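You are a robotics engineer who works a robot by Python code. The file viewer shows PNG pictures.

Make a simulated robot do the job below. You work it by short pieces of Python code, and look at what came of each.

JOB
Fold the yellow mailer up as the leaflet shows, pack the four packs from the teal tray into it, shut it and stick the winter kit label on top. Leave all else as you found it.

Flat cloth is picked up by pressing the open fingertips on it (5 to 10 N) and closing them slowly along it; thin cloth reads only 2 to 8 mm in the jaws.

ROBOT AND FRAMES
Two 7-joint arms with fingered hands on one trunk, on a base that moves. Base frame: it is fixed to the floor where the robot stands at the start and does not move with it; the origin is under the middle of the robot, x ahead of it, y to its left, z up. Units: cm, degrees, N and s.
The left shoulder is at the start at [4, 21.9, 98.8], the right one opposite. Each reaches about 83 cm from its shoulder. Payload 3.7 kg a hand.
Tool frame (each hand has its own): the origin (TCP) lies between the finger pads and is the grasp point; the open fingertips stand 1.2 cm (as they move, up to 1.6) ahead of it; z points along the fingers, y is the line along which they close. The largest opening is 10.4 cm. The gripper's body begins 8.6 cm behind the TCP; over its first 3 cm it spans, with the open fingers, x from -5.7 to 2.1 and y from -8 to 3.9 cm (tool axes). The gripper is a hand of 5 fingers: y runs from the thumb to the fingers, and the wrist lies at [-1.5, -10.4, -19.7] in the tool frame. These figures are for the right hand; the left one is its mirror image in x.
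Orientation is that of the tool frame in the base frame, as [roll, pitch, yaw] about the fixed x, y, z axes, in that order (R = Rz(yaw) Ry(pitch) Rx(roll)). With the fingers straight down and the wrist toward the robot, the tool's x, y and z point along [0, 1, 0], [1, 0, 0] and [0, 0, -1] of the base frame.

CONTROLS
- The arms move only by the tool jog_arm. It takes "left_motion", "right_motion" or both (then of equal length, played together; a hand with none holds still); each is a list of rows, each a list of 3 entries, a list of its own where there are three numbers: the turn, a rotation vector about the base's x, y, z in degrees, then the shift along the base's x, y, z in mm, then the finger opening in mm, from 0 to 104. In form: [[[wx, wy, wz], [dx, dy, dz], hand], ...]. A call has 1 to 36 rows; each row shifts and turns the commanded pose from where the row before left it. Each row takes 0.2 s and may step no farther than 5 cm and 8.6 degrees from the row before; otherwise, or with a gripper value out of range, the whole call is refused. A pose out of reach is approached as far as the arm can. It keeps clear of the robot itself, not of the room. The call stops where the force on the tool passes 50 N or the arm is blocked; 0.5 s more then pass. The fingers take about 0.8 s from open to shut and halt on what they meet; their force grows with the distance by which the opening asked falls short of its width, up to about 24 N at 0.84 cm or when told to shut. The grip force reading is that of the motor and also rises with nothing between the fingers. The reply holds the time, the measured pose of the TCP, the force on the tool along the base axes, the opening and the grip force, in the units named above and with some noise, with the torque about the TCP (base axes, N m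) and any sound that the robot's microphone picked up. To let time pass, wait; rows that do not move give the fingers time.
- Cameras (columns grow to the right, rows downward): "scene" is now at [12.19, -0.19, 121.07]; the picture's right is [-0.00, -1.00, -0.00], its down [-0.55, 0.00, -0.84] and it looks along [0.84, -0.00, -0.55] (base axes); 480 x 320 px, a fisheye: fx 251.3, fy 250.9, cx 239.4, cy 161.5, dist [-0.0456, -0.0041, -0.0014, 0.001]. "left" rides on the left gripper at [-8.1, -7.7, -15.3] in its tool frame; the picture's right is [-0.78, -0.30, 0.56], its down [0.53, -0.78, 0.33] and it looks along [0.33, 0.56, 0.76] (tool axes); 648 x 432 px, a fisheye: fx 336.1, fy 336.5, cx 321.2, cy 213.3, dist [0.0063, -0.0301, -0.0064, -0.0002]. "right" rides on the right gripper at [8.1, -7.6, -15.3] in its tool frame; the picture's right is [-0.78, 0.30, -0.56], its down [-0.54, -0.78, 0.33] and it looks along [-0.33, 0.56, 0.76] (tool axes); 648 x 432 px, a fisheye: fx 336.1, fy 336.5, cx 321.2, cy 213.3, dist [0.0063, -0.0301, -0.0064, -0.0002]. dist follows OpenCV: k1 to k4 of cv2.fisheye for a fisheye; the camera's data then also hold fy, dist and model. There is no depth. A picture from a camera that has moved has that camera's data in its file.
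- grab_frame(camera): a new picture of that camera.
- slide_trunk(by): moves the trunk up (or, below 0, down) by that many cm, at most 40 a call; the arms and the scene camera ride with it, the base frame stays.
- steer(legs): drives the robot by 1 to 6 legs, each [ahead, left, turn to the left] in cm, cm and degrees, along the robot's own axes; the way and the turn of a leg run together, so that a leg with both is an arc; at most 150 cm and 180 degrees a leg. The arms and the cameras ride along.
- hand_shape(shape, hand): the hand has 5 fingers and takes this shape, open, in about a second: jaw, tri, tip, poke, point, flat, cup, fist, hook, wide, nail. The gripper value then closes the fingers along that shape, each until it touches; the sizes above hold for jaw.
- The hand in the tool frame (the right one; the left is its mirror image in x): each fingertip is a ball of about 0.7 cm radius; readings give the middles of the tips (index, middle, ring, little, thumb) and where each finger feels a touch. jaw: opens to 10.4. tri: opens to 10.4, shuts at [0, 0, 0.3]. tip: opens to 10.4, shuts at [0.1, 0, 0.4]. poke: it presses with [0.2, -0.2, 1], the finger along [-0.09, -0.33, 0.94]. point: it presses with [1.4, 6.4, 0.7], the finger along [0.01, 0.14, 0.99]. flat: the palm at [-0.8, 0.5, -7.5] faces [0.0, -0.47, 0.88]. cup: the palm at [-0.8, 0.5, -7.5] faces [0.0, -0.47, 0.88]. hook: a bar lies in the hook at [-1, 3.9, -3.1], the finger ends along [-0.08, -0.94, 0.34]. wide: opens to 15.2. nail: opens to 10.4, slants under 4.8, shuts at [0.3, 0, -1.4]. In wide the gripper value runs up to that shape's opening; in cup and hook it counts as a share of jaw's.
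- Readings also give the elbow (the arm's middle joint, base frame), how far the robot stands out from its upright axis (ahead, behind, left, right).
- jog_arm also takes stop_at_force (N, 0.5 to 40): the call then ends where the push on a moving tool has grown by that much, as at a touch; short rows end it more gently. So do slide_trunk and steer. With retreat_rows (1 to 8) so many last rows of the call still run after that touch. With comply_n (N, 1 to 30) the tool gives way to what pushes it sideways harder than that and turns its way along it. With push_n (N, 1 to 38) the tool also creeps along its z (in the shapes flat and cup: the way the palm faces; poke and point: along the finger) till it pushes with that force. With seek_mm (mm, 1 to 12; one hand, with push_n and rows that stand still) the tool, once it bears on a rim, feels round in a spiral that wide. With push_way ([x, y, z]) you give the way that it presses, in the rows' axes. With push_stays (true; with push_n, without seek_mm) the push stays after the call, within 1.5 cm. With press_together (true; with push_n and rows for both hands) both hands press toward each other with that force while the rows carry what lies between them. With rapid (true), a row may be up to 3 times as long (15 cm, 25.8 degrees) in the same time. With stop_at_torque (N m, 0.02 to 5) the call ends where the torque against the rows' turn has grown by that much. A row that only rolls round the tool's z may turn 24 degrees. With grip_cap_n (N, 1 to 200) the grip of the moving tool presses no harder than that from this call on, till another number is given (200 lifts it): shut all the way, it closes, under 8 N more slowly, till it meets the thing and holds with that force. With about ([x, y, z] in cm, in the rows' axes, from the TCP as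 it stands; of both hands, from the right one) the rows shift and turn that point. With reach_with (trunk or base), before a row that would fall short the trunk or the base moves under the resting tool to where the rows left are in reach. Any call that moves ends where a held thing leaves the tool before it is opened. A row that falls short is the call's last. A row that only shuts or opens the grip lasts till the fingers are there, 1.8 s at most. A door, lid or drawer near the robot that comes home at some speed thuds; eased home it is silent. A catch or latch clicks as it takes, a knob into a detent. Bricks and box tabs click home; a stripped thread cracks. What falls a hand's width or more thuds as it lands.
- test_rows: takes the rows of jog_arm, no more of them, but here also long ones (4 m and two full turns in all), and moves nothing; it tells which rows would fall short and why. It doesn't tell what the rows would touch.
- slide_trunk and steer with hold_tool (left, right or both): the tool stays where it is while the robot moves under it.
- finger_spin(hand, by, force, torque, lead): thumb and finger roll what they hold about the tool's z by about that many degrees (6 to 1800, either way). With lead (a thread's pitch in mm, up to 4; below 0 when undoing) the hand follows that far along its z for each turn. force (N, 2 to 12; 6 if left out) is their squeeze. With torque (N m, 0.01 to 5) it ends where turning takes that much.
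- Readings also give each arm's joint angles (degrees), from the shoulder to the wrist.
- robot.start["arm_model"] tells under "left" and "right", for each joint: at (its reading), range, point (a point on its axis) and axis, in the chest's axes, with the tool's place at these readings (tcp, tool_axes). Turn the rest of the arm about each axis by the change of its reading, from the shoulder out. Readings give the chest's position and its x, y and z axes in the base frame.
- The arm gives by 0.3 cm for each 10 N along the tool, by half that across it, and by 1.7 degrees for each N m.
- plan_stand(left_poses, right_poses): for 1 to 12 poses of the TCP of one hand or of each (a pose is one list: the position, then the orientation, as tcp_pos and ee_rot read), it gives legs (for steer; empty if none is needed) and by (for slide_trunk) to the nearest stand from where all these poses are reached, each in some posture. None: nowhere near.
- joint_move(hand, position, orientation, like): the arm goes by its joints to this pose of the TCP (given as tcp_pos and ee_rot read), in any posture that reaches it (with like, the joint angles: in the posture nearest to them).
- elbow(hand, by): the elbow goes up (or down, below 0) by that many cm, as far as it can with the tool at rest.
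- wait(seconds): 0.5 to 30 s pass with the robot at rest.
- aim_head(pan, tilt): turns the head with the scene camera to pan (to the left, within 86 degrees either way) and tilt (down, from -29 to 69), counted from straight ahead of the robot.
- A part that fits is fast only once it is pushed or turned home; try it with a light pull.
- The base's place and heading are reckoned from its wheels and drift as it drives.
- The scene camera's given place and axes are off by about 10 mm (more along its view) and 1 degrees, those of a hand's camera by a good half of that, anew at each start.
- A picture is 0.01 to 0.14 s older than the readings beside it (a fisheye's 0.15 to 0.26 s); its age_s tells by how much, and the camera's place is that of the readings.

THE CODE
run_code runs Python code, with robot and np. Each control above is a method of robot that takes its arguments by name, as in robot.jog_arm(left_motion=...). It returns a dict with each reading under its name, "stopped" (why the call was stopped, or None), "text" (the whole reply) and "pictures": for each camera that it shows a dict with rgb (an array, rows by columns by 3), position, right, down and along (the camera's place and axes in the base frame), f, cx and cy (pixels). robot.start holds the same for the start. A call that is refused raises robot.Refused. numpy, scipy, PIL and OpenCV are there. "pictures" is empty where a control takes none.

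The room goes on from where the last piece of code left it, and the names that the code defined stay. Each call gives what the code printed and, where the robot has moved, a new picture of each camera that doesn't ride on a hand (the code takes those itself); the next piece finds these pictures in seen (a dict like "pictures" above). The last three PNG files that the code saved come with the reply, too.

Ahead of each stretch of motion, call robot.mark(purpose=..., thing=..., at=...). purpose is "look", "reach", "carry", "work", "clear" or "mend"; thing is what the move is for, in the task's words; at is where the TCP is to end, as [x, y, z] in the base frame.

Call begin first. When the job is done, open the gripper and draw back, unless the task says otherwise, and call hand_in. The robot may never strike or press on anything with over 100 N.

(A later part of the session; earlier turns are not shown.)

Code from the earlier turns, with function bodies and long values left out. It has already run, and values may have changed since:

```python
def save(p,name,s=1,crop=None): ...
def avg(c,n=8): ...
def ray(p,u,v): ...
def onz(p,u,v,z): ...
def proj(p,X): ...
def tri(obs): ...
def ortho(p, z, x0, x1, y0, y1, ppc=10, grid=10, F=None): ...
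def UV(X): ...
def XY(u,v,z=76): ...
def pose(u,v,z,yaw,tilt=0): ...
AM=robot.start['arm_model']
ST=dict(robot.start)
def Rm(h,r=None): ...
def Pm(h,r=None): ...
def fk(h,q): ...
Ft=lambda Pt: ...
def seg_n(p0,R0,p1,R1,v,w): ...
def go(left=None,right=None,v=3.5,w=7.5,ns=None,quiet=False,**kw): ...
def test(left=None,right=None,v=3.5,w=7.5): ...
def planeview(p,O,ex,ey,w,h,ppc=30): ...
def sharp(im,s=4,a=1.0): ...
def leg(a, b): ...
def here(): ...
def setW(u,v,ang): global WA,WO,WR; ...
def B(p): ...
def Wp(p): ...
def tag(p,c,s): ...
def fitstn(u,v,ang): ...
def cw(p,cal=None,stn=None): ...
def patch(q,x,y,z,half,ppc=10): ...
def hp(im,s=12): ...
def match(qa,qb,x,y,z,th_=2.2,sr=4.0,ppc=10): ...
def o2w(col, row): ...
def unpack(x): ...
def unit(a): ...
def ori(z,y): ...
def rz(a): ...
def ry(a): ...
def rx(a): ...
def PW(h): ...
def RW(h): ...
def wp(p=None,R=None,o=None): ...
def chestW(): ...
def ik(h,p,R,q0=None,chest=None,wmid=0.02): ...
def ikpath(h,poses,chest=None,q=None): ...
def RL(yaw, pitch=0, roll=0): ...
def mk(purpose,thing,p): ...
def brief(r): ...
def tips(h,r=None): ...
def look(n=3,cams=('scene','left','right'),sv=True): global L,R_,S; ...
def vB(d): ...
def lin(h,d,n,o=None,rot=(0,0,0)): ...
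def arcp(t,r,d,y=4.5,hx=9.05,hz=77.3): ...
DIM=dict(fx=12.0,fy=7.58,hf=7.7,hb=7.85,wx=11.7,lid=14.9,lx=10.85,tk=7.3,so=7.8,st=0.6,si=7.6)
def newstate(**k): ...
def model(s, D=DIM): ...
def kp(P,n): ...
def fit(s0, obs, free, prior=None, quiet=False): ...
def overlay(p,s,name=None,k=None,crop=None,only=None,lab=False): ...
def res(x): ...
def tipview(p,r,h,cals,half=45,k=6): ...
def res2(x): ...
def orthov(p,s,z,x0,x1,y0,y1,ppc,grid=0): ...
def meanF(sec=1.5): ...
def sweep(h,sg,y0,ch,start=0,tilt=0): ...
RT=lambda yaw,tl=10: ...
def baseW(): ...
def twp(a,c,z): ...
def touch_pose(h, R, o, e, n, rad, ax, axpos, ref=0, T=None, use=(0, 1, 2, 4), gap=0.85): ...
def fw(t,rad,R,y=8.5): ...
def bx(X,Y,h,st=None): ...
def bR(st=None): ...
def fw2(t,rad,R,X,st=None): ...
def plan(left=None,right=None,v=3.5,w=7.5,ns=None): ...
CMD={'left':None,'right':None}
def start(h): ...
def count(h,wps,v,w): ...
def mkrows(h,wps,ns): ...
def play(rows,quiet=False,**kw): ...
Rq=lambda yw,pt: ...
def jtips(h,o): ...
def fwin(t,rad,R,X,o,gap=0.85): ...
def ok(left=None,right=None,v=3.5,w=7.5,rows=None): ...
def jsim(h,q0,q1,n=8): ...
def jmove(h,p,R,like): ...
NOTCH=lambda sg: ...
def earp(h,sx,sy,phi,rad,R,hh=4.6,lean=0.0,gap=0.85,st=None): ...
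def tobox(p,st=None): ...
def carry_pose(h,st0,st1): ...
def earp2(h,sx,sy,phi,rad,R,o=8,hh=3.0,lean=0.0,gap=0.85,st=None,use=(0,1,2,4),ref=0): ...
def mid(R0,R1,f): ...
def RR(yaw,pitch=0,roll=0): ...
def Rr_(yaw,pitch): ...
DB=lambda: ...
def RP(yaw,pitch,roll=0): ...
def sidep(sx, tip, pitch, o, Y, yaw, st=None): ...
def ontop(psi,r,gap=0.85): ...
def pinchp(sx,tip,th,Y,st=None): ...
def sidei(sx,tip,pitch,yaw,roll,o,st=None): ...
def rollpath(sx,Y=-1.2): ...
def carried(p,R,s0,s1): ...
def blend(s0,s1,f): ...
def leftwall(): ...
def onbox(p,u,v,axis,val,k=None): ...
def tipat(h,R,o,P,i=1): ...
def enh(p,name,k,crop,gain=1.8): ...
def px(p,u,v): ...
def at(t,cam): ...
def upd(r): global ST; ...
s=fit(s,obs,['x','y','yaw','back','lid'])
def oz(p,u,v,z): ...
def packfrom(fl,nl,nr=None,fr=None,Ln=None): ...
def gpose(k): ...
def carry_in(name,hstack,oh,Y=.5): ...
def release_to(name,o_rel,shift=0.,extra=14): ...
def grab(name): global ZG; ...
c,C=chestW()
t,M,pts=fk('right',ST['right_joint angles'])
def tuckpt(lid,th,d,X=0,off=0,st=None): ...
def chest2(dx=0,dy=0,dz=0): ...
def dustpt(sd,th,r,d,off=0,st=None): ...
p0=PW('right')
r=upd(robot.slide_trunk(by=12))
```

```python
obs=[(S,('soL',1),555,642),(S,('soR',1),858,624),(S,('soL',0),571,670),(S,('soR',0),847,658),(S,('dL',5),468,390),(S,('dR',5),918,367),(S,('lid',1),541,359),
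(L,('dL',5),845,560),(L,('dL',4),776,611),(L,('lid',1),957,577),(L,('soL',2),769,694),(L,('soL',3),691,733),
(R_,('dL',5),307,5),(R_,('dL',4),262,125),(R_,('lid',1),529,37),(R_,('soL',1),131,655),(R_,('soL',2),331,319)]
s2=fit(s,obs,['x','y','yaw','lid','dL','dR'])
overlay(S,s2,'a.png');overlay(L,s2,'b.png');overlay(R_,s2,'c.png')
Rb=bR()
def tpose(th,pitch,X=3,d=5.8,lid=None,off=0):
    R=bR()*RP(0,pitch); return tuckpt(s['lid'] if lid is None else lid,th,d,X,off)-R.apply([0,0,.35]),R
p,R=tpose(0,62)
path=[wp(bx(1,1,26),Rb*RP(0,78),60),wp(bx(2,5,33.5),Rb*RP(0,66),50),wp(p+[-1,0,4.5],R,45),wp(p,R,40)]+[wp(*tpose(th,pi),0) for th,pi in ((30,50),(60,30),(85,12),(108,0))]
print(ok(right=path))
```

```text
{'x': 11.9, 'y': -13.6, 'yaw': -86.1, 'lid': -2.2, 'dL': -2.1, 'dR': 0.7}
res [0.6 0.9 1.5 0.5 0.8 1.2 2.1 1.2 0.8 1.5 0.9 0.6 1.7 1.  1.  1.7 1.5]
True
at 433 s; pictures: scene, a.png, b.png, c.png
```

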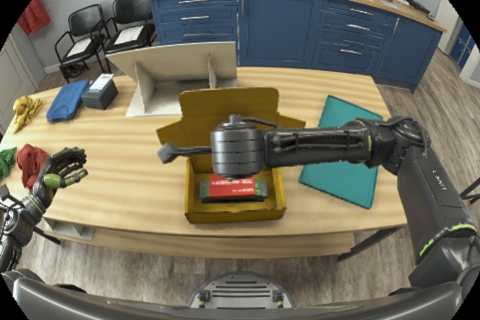

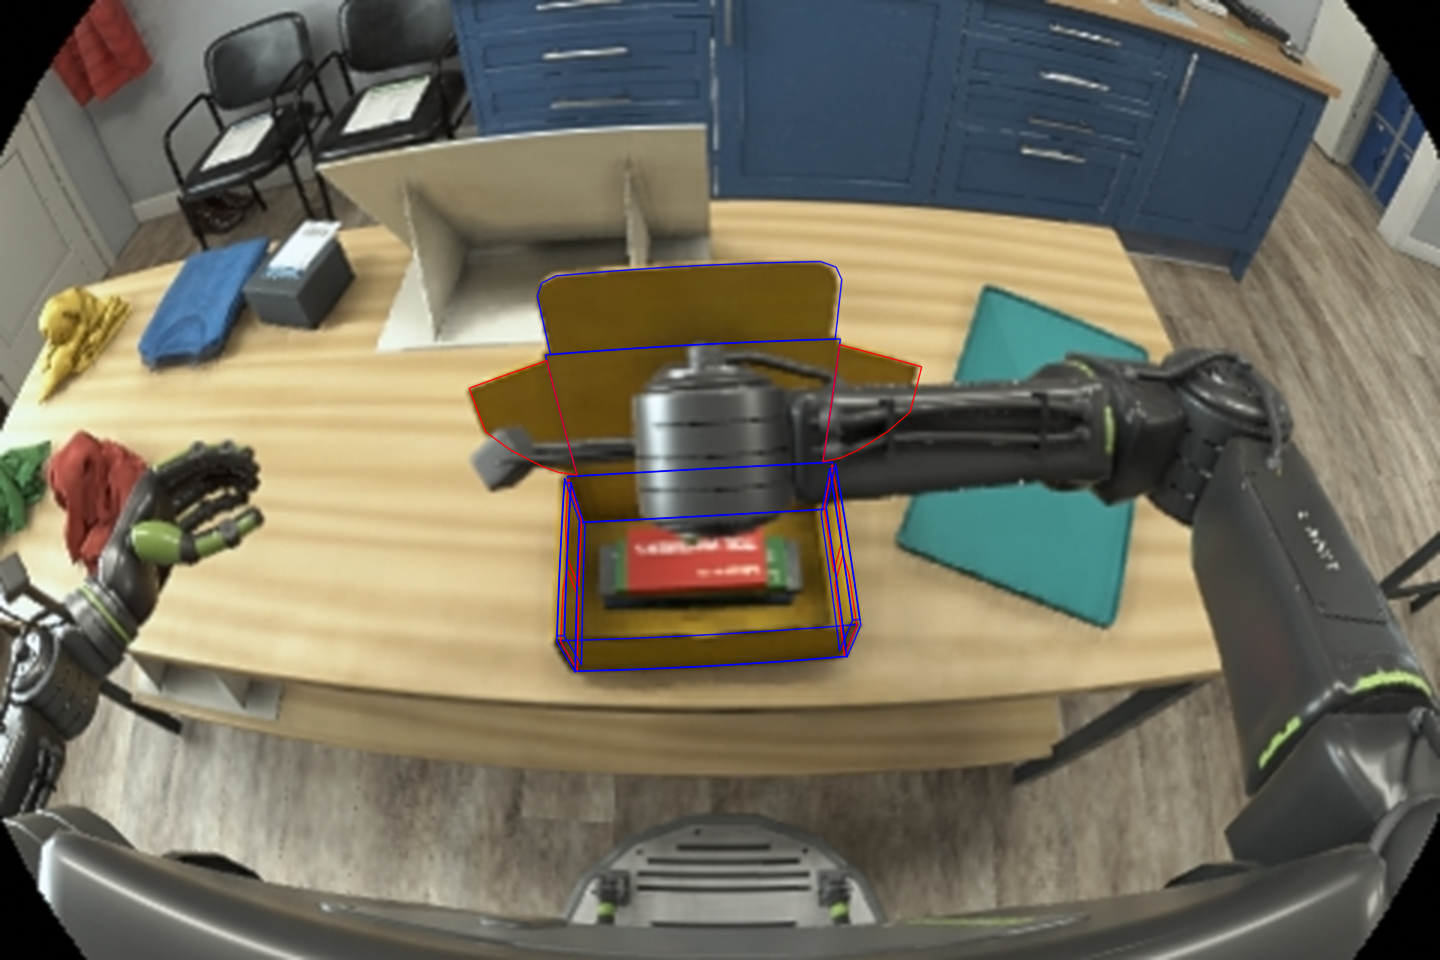

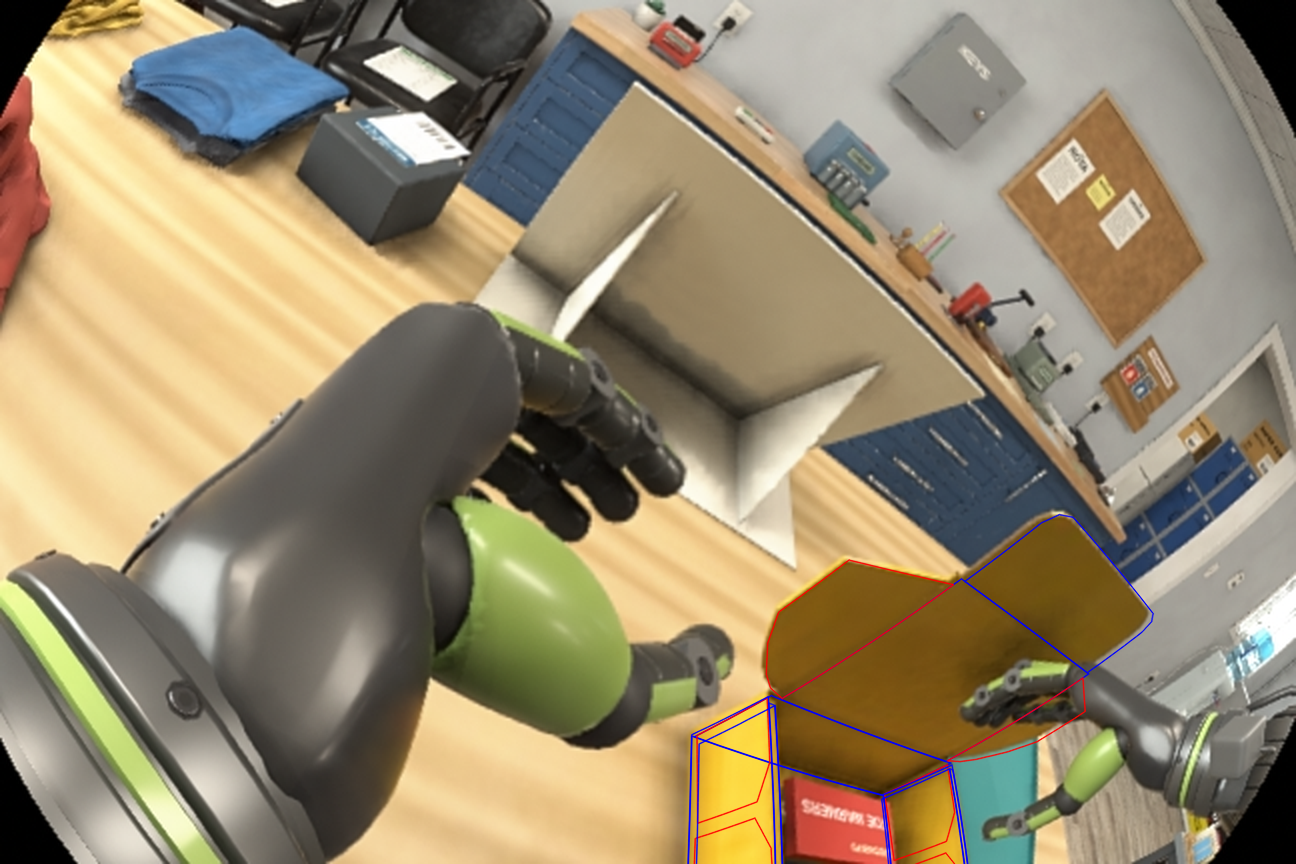

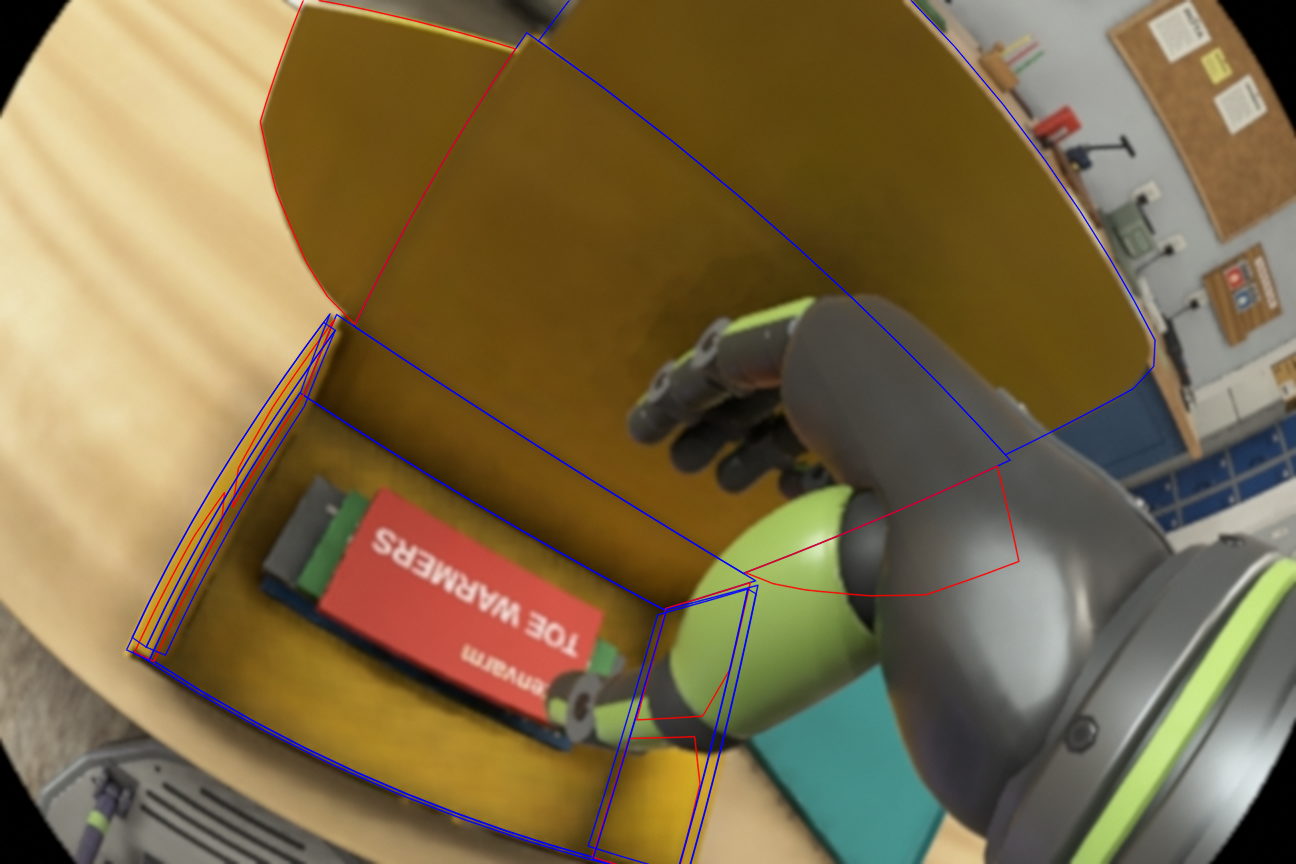

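```python
s.update(x=12.1,y=-13.5,lid=-2.2)
Rb=bR(); XT=1.5
p,R=tpose(0,64,X=XT,d=5.6)
path=[wp(bx(0.3,1.5,26),Rb*RP(0,78),58),wp(bx(1,5.5,33.2),Rb*RP(0,67),48),wp(p+[-.7,0,3.6],R,42),wp(p,R,36)]
if ok(right=path):
    mk('reach','tuck flap of the lid',p)
    r=go(right=path,v=3.0)
look(3); overlay(L,s,'b.png')
```

```text
t=436.2 stopped=None
 l p=[  7.52  19.57 101.18] z=[ 0.47 -0.84 -0.26] y=[ 0.87  0.49 -0.  ] F=[-0.4 -0.2  0.2] w=3.97 g=0.0 q=[-65  54  42 123 -24  16 163] el=[-40.  33. 113.]
 r p=[ 21.25 -14.23 106.  ] z=[ 0.44  0.03 -0.9 ] y=[0.9  0.06 0.44] F=[-0.1 -0.2  0.5] w=3.59 g=0.0 q=[ 82  20 -86 121  20 -98  89] el=[  7. -46. 117.]
at 436 s; pictures: scene, a.png, c.png, b.png
```

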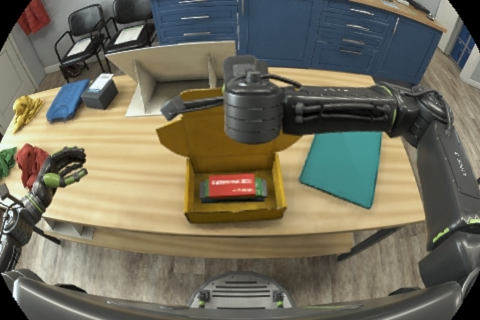

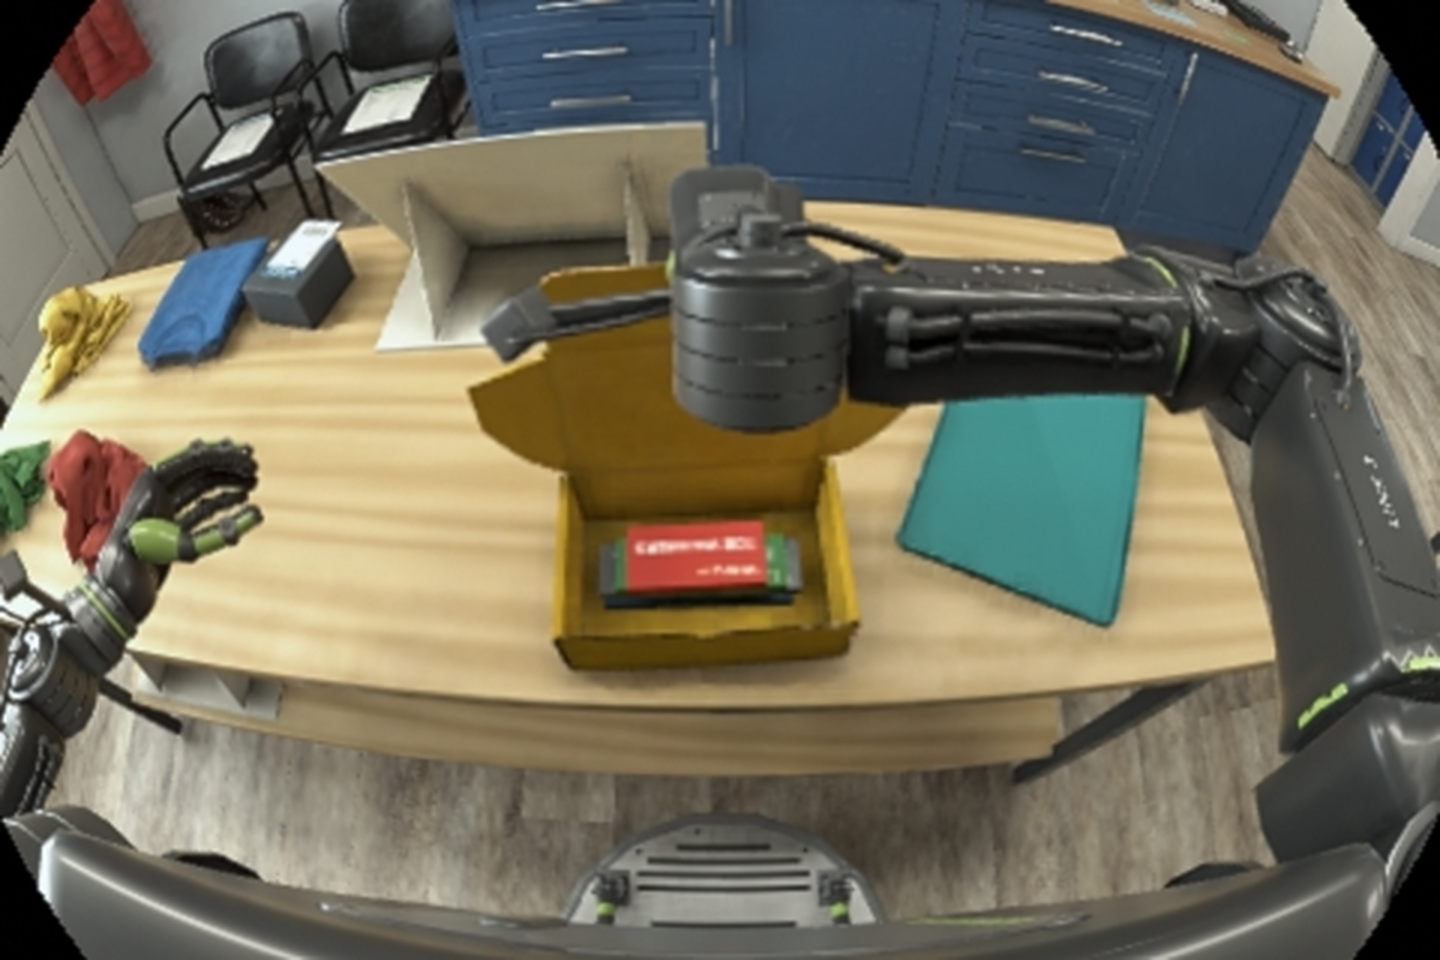

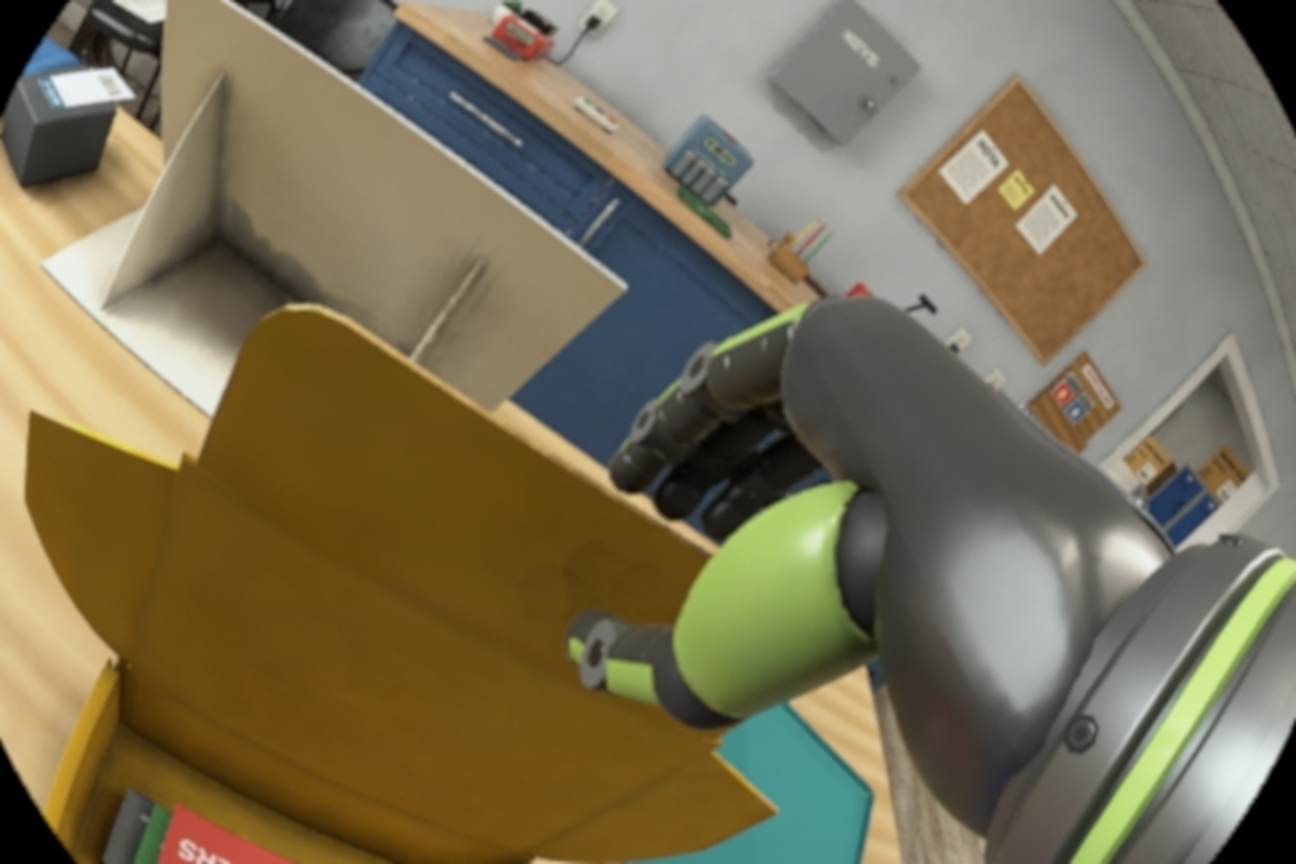

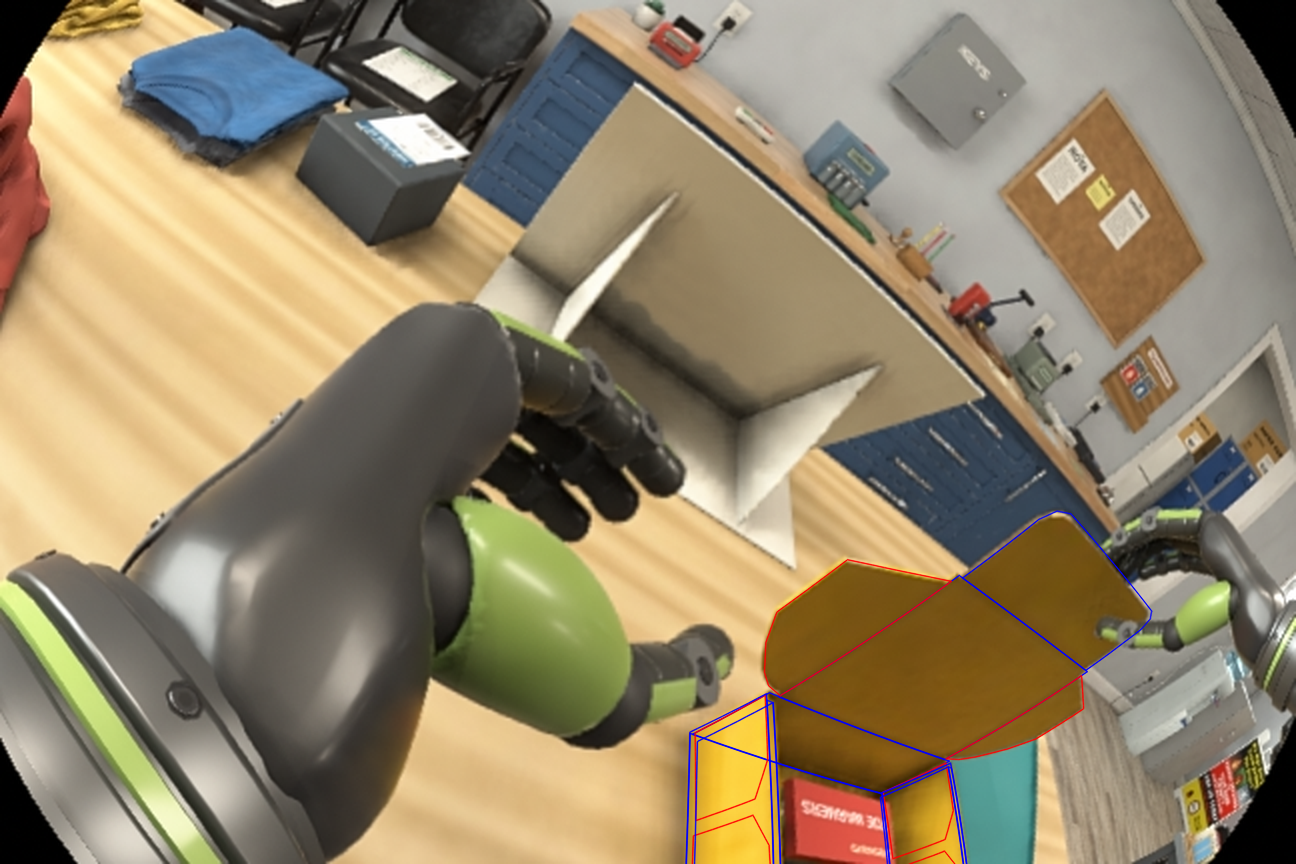

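```python
pit=lambda th: np.interp(th,[0,15,30,60,85,108],[64,58,50,30,13,0])
arc=[wp(*tpose(th,pit(th),X=XT,d=5.6),0) for th in (12,24,36,48,60)]
mk('work','fold the tuck flap in',tpose(106,0,X=XT,d=5.6)[0])
r=play({'right':lin('right',[0,0,0],1,12)+lin('right',[0,0,0],2,0)},grip_cap_n=16)
if r['right_gripper_force']>8 if 'right_gripper_force' in r else True:
    if ok(right=arc): r=go(right=arc,ns=[2]*5)
look(3); 
st=dict(s,tuck=60); overlay(L,st,'b.png',only=('lid','tuck','dL','soL')); overlay(R_,st,'c.png',only=('lid','tuck','dL','soL'))
```

```text
t=438.6 stopped=None
 l p=[  7.51  19.57 101.2 ] z=[ 0.48 -0.84 -0.26] y=[ 0.87  0.49 -0.  ] F=[ 0.7 -0.3  0.4] w=3.97 g=0.1 q=[-65  54  42 124 -24  16 163] el=[-40.  33. 113.]
 r p=[ 21.23 -14.27 106.27] z=[ 0.43  0.02 -0.9 ] y=[0.9  0.07 0.43] F=[-0.4  0.6  0.3] w=0.11 g=16.3 q=[ 82  20 -86 121  20 -98  88] el=[  7. -46. 117.]
 ! left_mean force: [0.05, 0.0, 0.09]
 ! right_mean force: [0.18, -0.06, 0.53]
 ! right_touch: [[0.64, 0.05, 0.13], [-1.1, 0.07, 0.03], [-2.9, 0.2, -0.14], [-4.24, 0.33, -0.81], [0.02, -0.44, 0.6]]
t=441.0 stopped=None
 l p=[  7.36  19.67 101.14] z=[ 0.48 -0.84 -0.26] y=[ 0.87  0.49 -0.  ] F=[-0.7 -0.   0.2] w=3.97 g=0.1 q=[-65  54  41 124 -24  16 163] el=[-40.  33. 113.]
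 r p=[ 15.87 -14.78 103.79] z=[ 0.87  0.06 -0.5 ] y=[0.5  0.04 0.87] F=[-2.   1.2  7.3] w=0.06 g=15.6 q=[  72   16 -114  126  -35 -115   98] el=[  6. -44. 111.]
 ! right_touch: [[0.62, 0.13, 0.3], [-1.1, 0.06, 0.23], [-2.67, 0.16, -0.06], [-4.28, 0.23, -0.78], [0.02, -0.14, 0.31]]
at 441 s; pictures: scene, a.png, b.png, c.png
```

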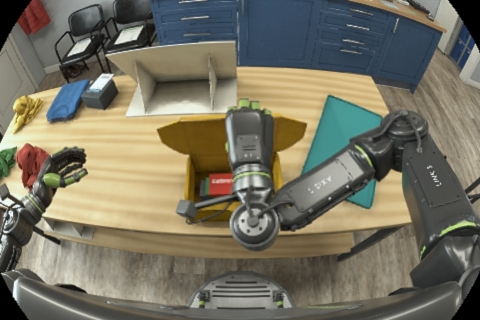

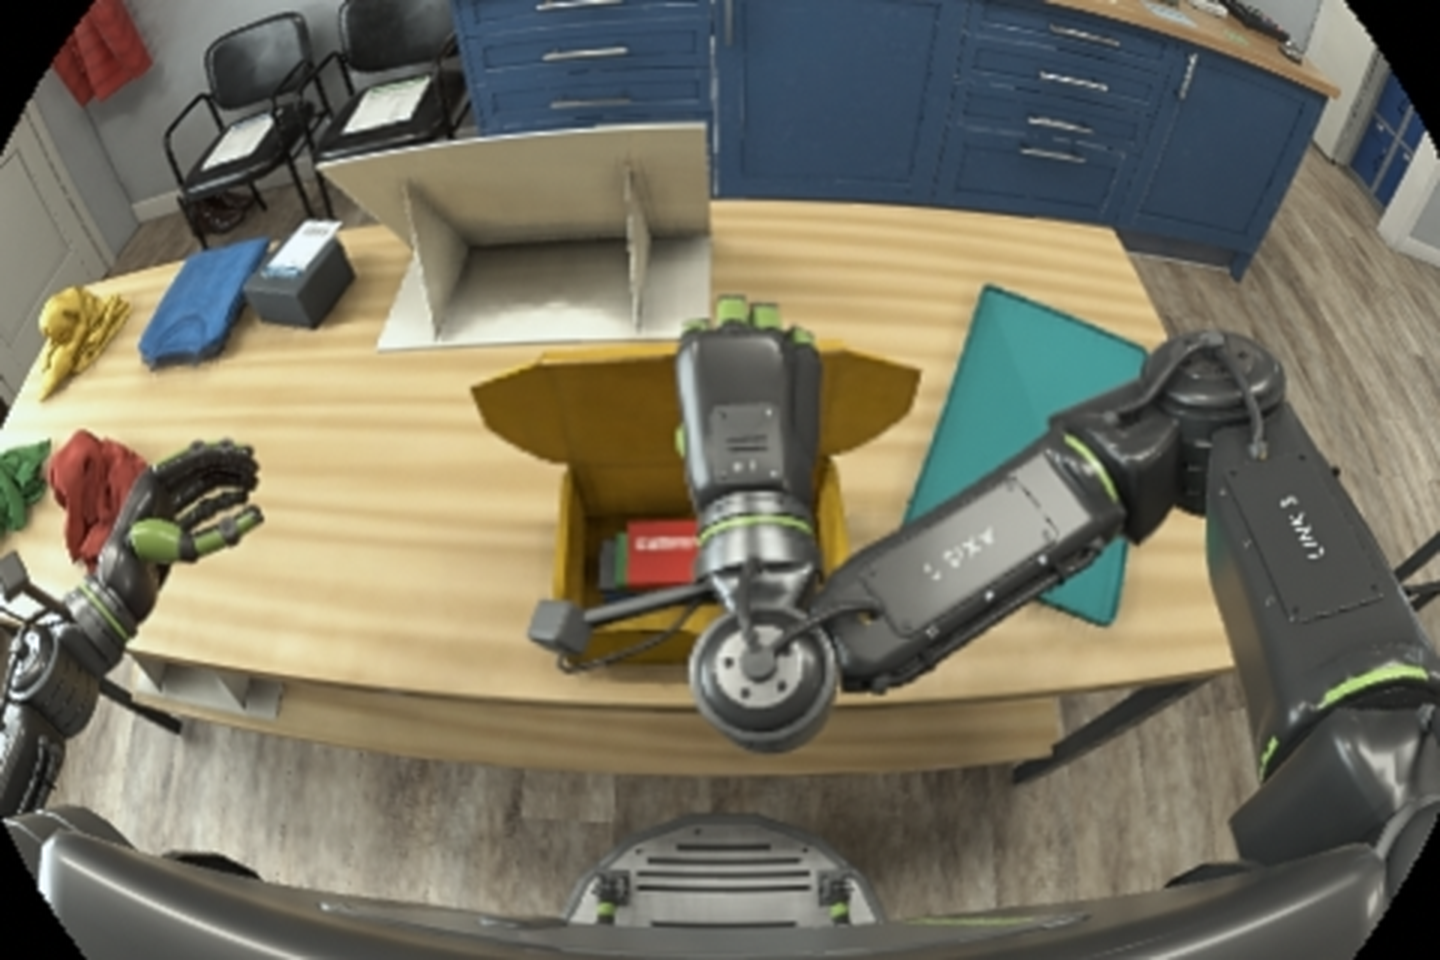

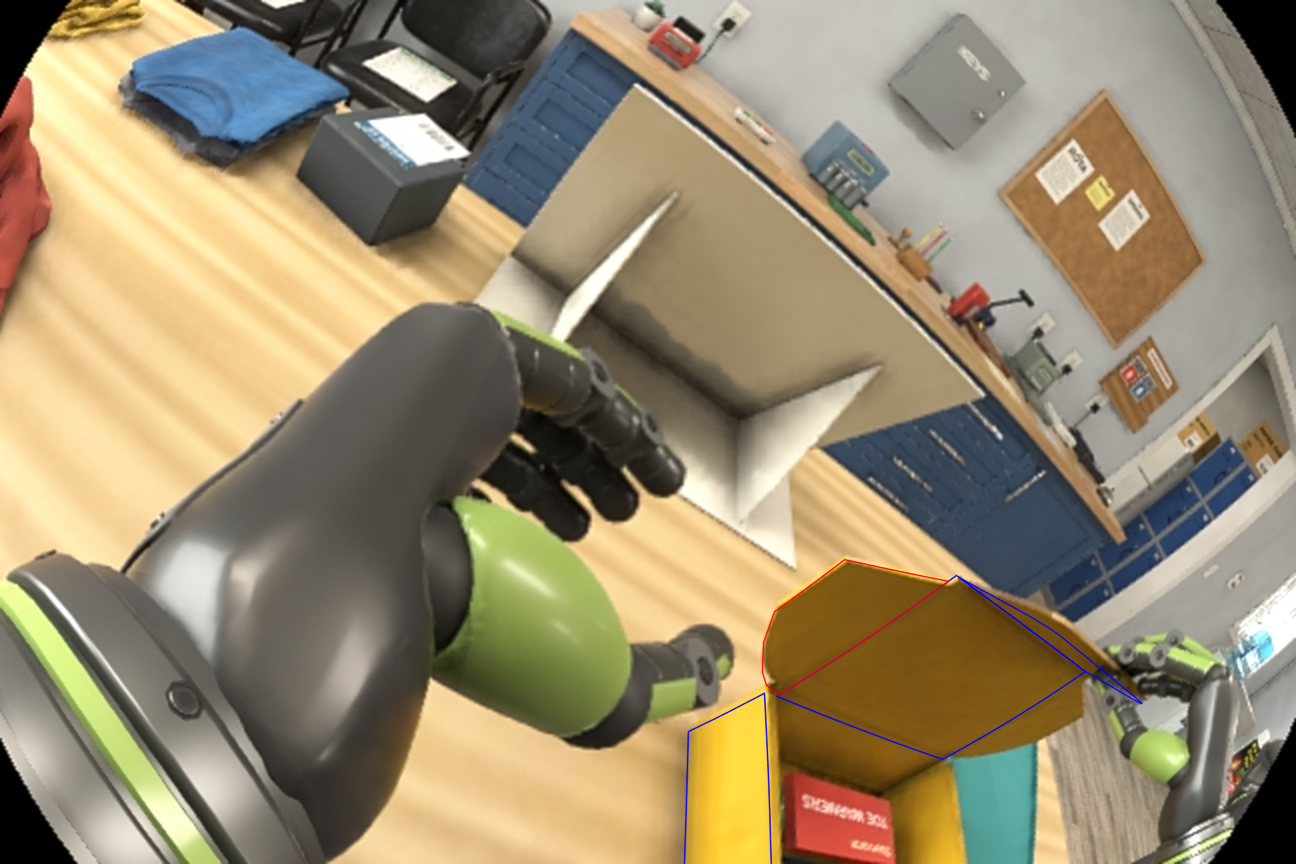

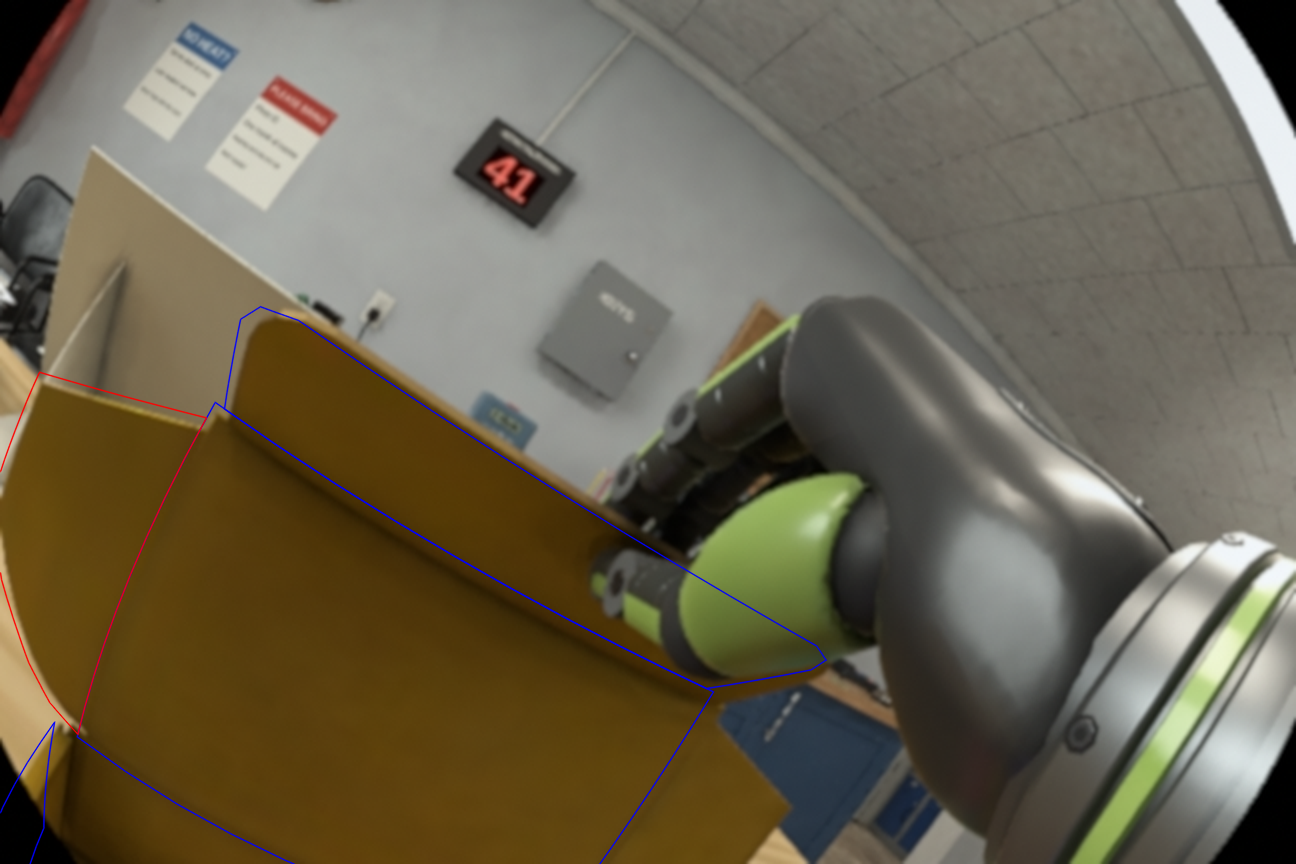

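```python
arc=[wp(*tpose(th,pit(th),X=XT,d=5.6),0) for th in (72,84,96,107)]
rows=plan(right=arc,ns=[2]*4)
print(robot.test_rows(right_motion=rows['right'])['text'][:300])
if ok(rows=rows): r=play(rows)
look(3); 
st=dict(s,tuck=105); overlay(L,st,'b.png',only=('lid','tuck','dL','soL')); overlay(R_,st,'c.png',only=('lid','tuck','dL','soL'))
```

```text
every row is in reach
right fingertips at the last pose, as now bent (base frame): [[94.8, 15.1, 99.4], [93.8, 16.5, 99.4], [93.2, 18.0, 99.4], [93.4, 20.0, 99.3], [94.6, 15.7, 98.1]]
t=443.0 stopped=None
 l p=[  7.37  19.68 101.13] z=[ 0.48 -0.84 -0.26] y=[ 0.87  0.49 -0.  ] F=[ 0.3 -0.1 -1. ] w=3.97 g=0.1 q=[-65  54  42 124 -24  16 163] el=[-40.  33. 113.]
 r p=[ 15.11 -14.83  99.26] z=[ 1.    0.07 -0.01] y=[0.   0.01 1.  ] F=[-1.2  1.5  4.5] w=0.0 g=16.4 q=[  48   16 -112   99  -82 -107  103] el=[ -1. -45. 101.]
 ! right_touch: [[0.66, 0.15, 0.56], [-0.98, 0.12, 0.39], [-2.64, 0.04, 0.15], -, [-0.01, -0.37, 0.28]]
at 443 s; pictures: scene, a.png, b.png, c.png
```

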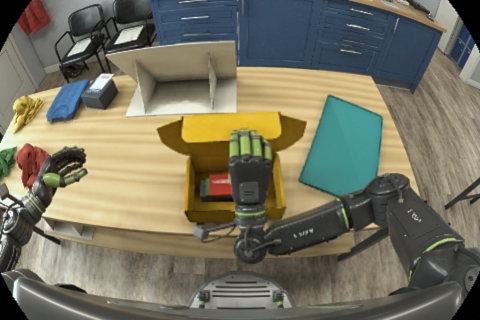

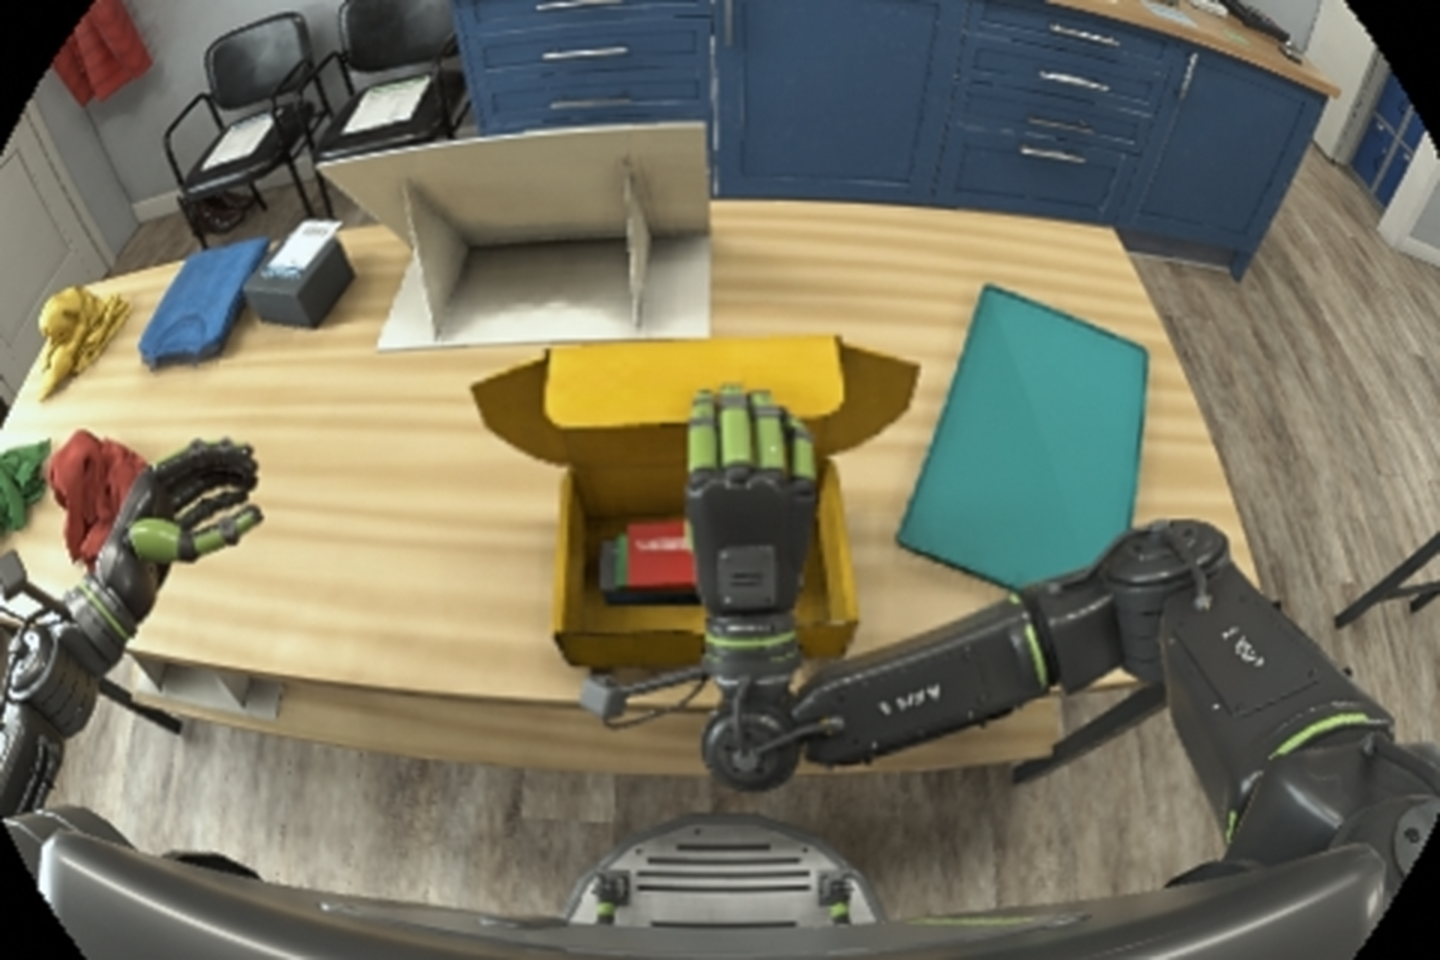

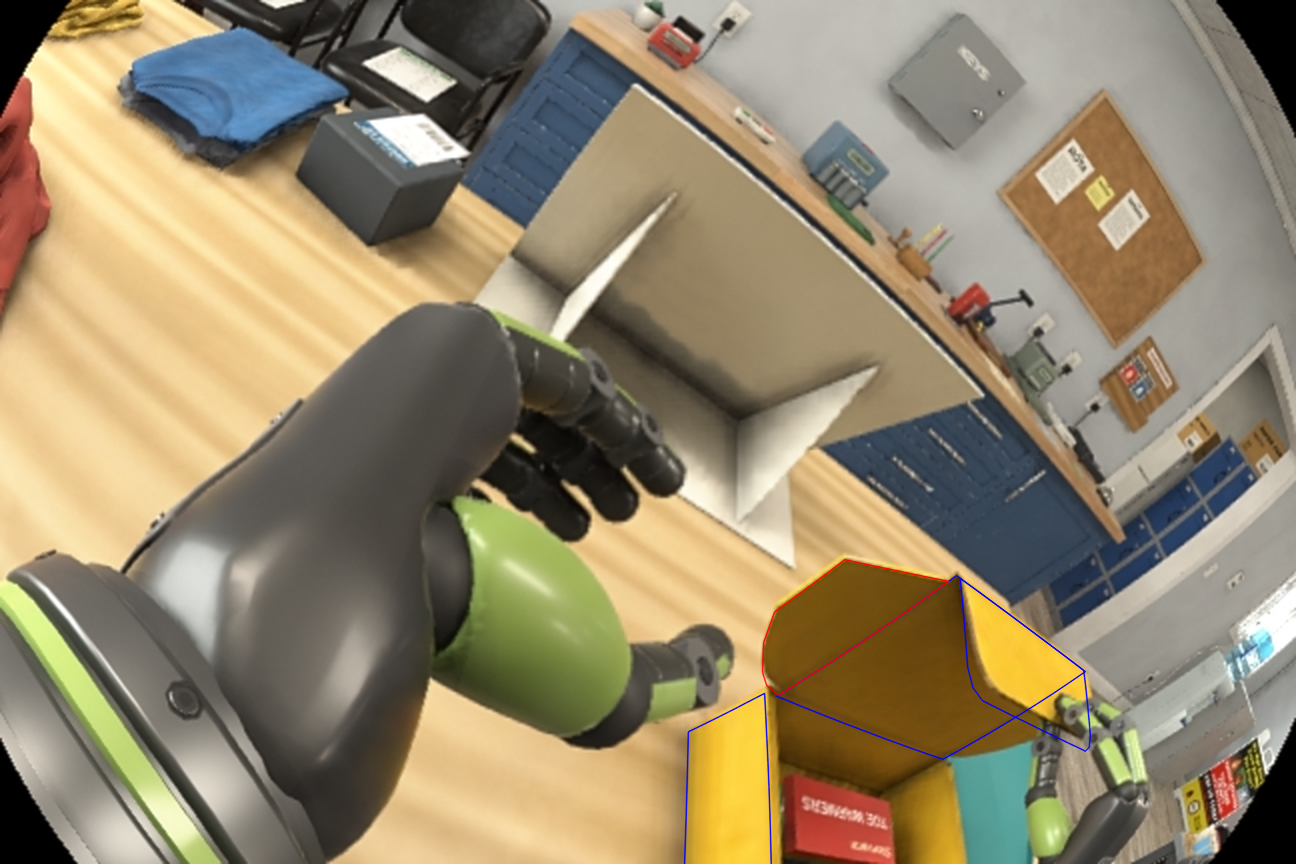

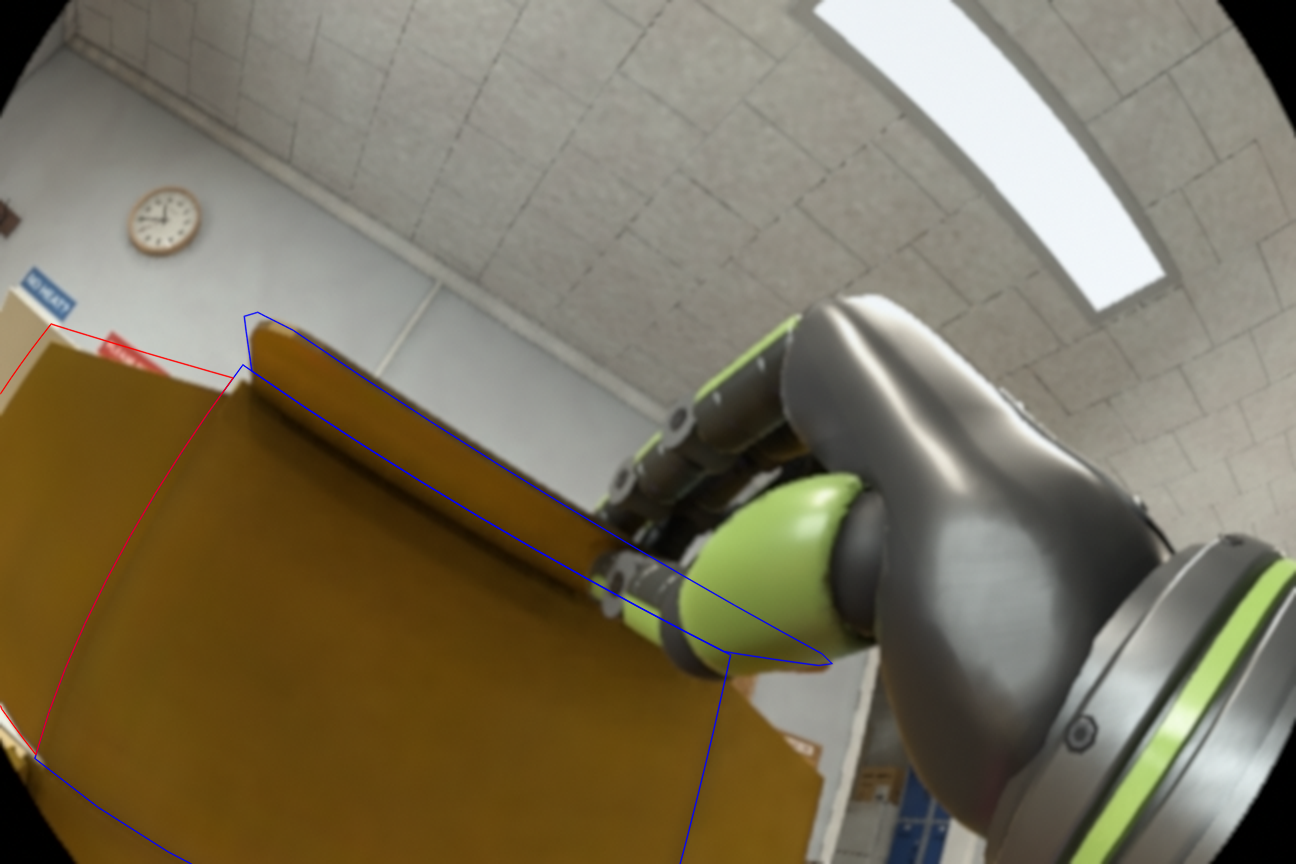

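```python
def Rdust(sd,yaw,st=None):
    st=st or s; lean=90-st['back']-st['lid']
    return bR(st)*ry(lean)*(RL(-yaw,0) if sd=='L' else RR(yaw,0))
def dpose(sd,th,yaw,r=10.,d=5.5,back=0,st=None):
    R=Rdust(sd,yaw,st); return dustpt(sd,th,r,d,st=st)-R.apply([0,0,.35+back]),R
pa,Ra=tpose(115,-2,X=XT,d=5.6)
pb,Rb1=tpose(88,4,X=XT,d=5.6)
fold=[wp(pa,Ra,0)]
rel=[wp(pb,Rb1,8),wp(pb+[-1.2,0,.4],Rb1,46),wp(bx(5,-2.5,23.5),bR()*RP(6,6,12),46)]
pR,RRd=dpose('R',0,70,back=4.2); pL,RLd=dpose('L',0,70,back=4.2)
toR=[wp(bx(16,-1,20.5),bR()*RP(32,4,50),46),wp(bx(21.5,4,18.3),mid(bR()*RP(32,4,50),RRd,.75),44),wp(pR,RRd,42)]
yw=lambda th: np.interp(th,[0,20,45,72,95,120],[70,64,53,43,39,37])
dR_=[wp(*dpose('R',th,yw(th)),0) for th in (0,20,45,72,95,120)]
dL_=[wp(*dpose('L',th,yw(th)),0) for th in (0,20,45,72,95,120)]
print(ok(right=fold+rel+toR))
print(ok(right=fold+rel+toR+dR_))
print(ok(left=[wp(pL,RLd,42)]+dL_))
print(ok(right=fold+rel+toR+dR_,left=[wp(pL,RLd,42)]*7+dL_))
```

```text
TEST: right hand would fall short: row 12, 13, 14, 15, 16, 17, 18, 19 (row 12: joint 7 at its end (1 is at the shoulder); short by 0.9 cm and 5.0 degrees; another posture of the arm reaches the last pose; with reach_with the robot looks for a place from which the rows are in reach)
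False
TEST: right hand would fall short: row 12, 13, 14, 15, 16, 17, 18, 19 (row 12: joint 7 at its end (1 is at the shoulder); short by 0.9 cm and 5.0 degrees; another posture of the arm reaches the last pose; with reach_with the robot looks for a place from which the rows are in reach)
False
True
TEST: right hand would fall short: row 16, 17, 18, 19, 20, 21, 23 (row 16: joint 7 at its end (1 is at the shoulder); short by 0.9 cm and 5.0 degrees; another posture of the arm reaches the last pose; with reach_with the robot looks for a place from which the rows are in reach)
False
at 443 s; pictures: scene
```

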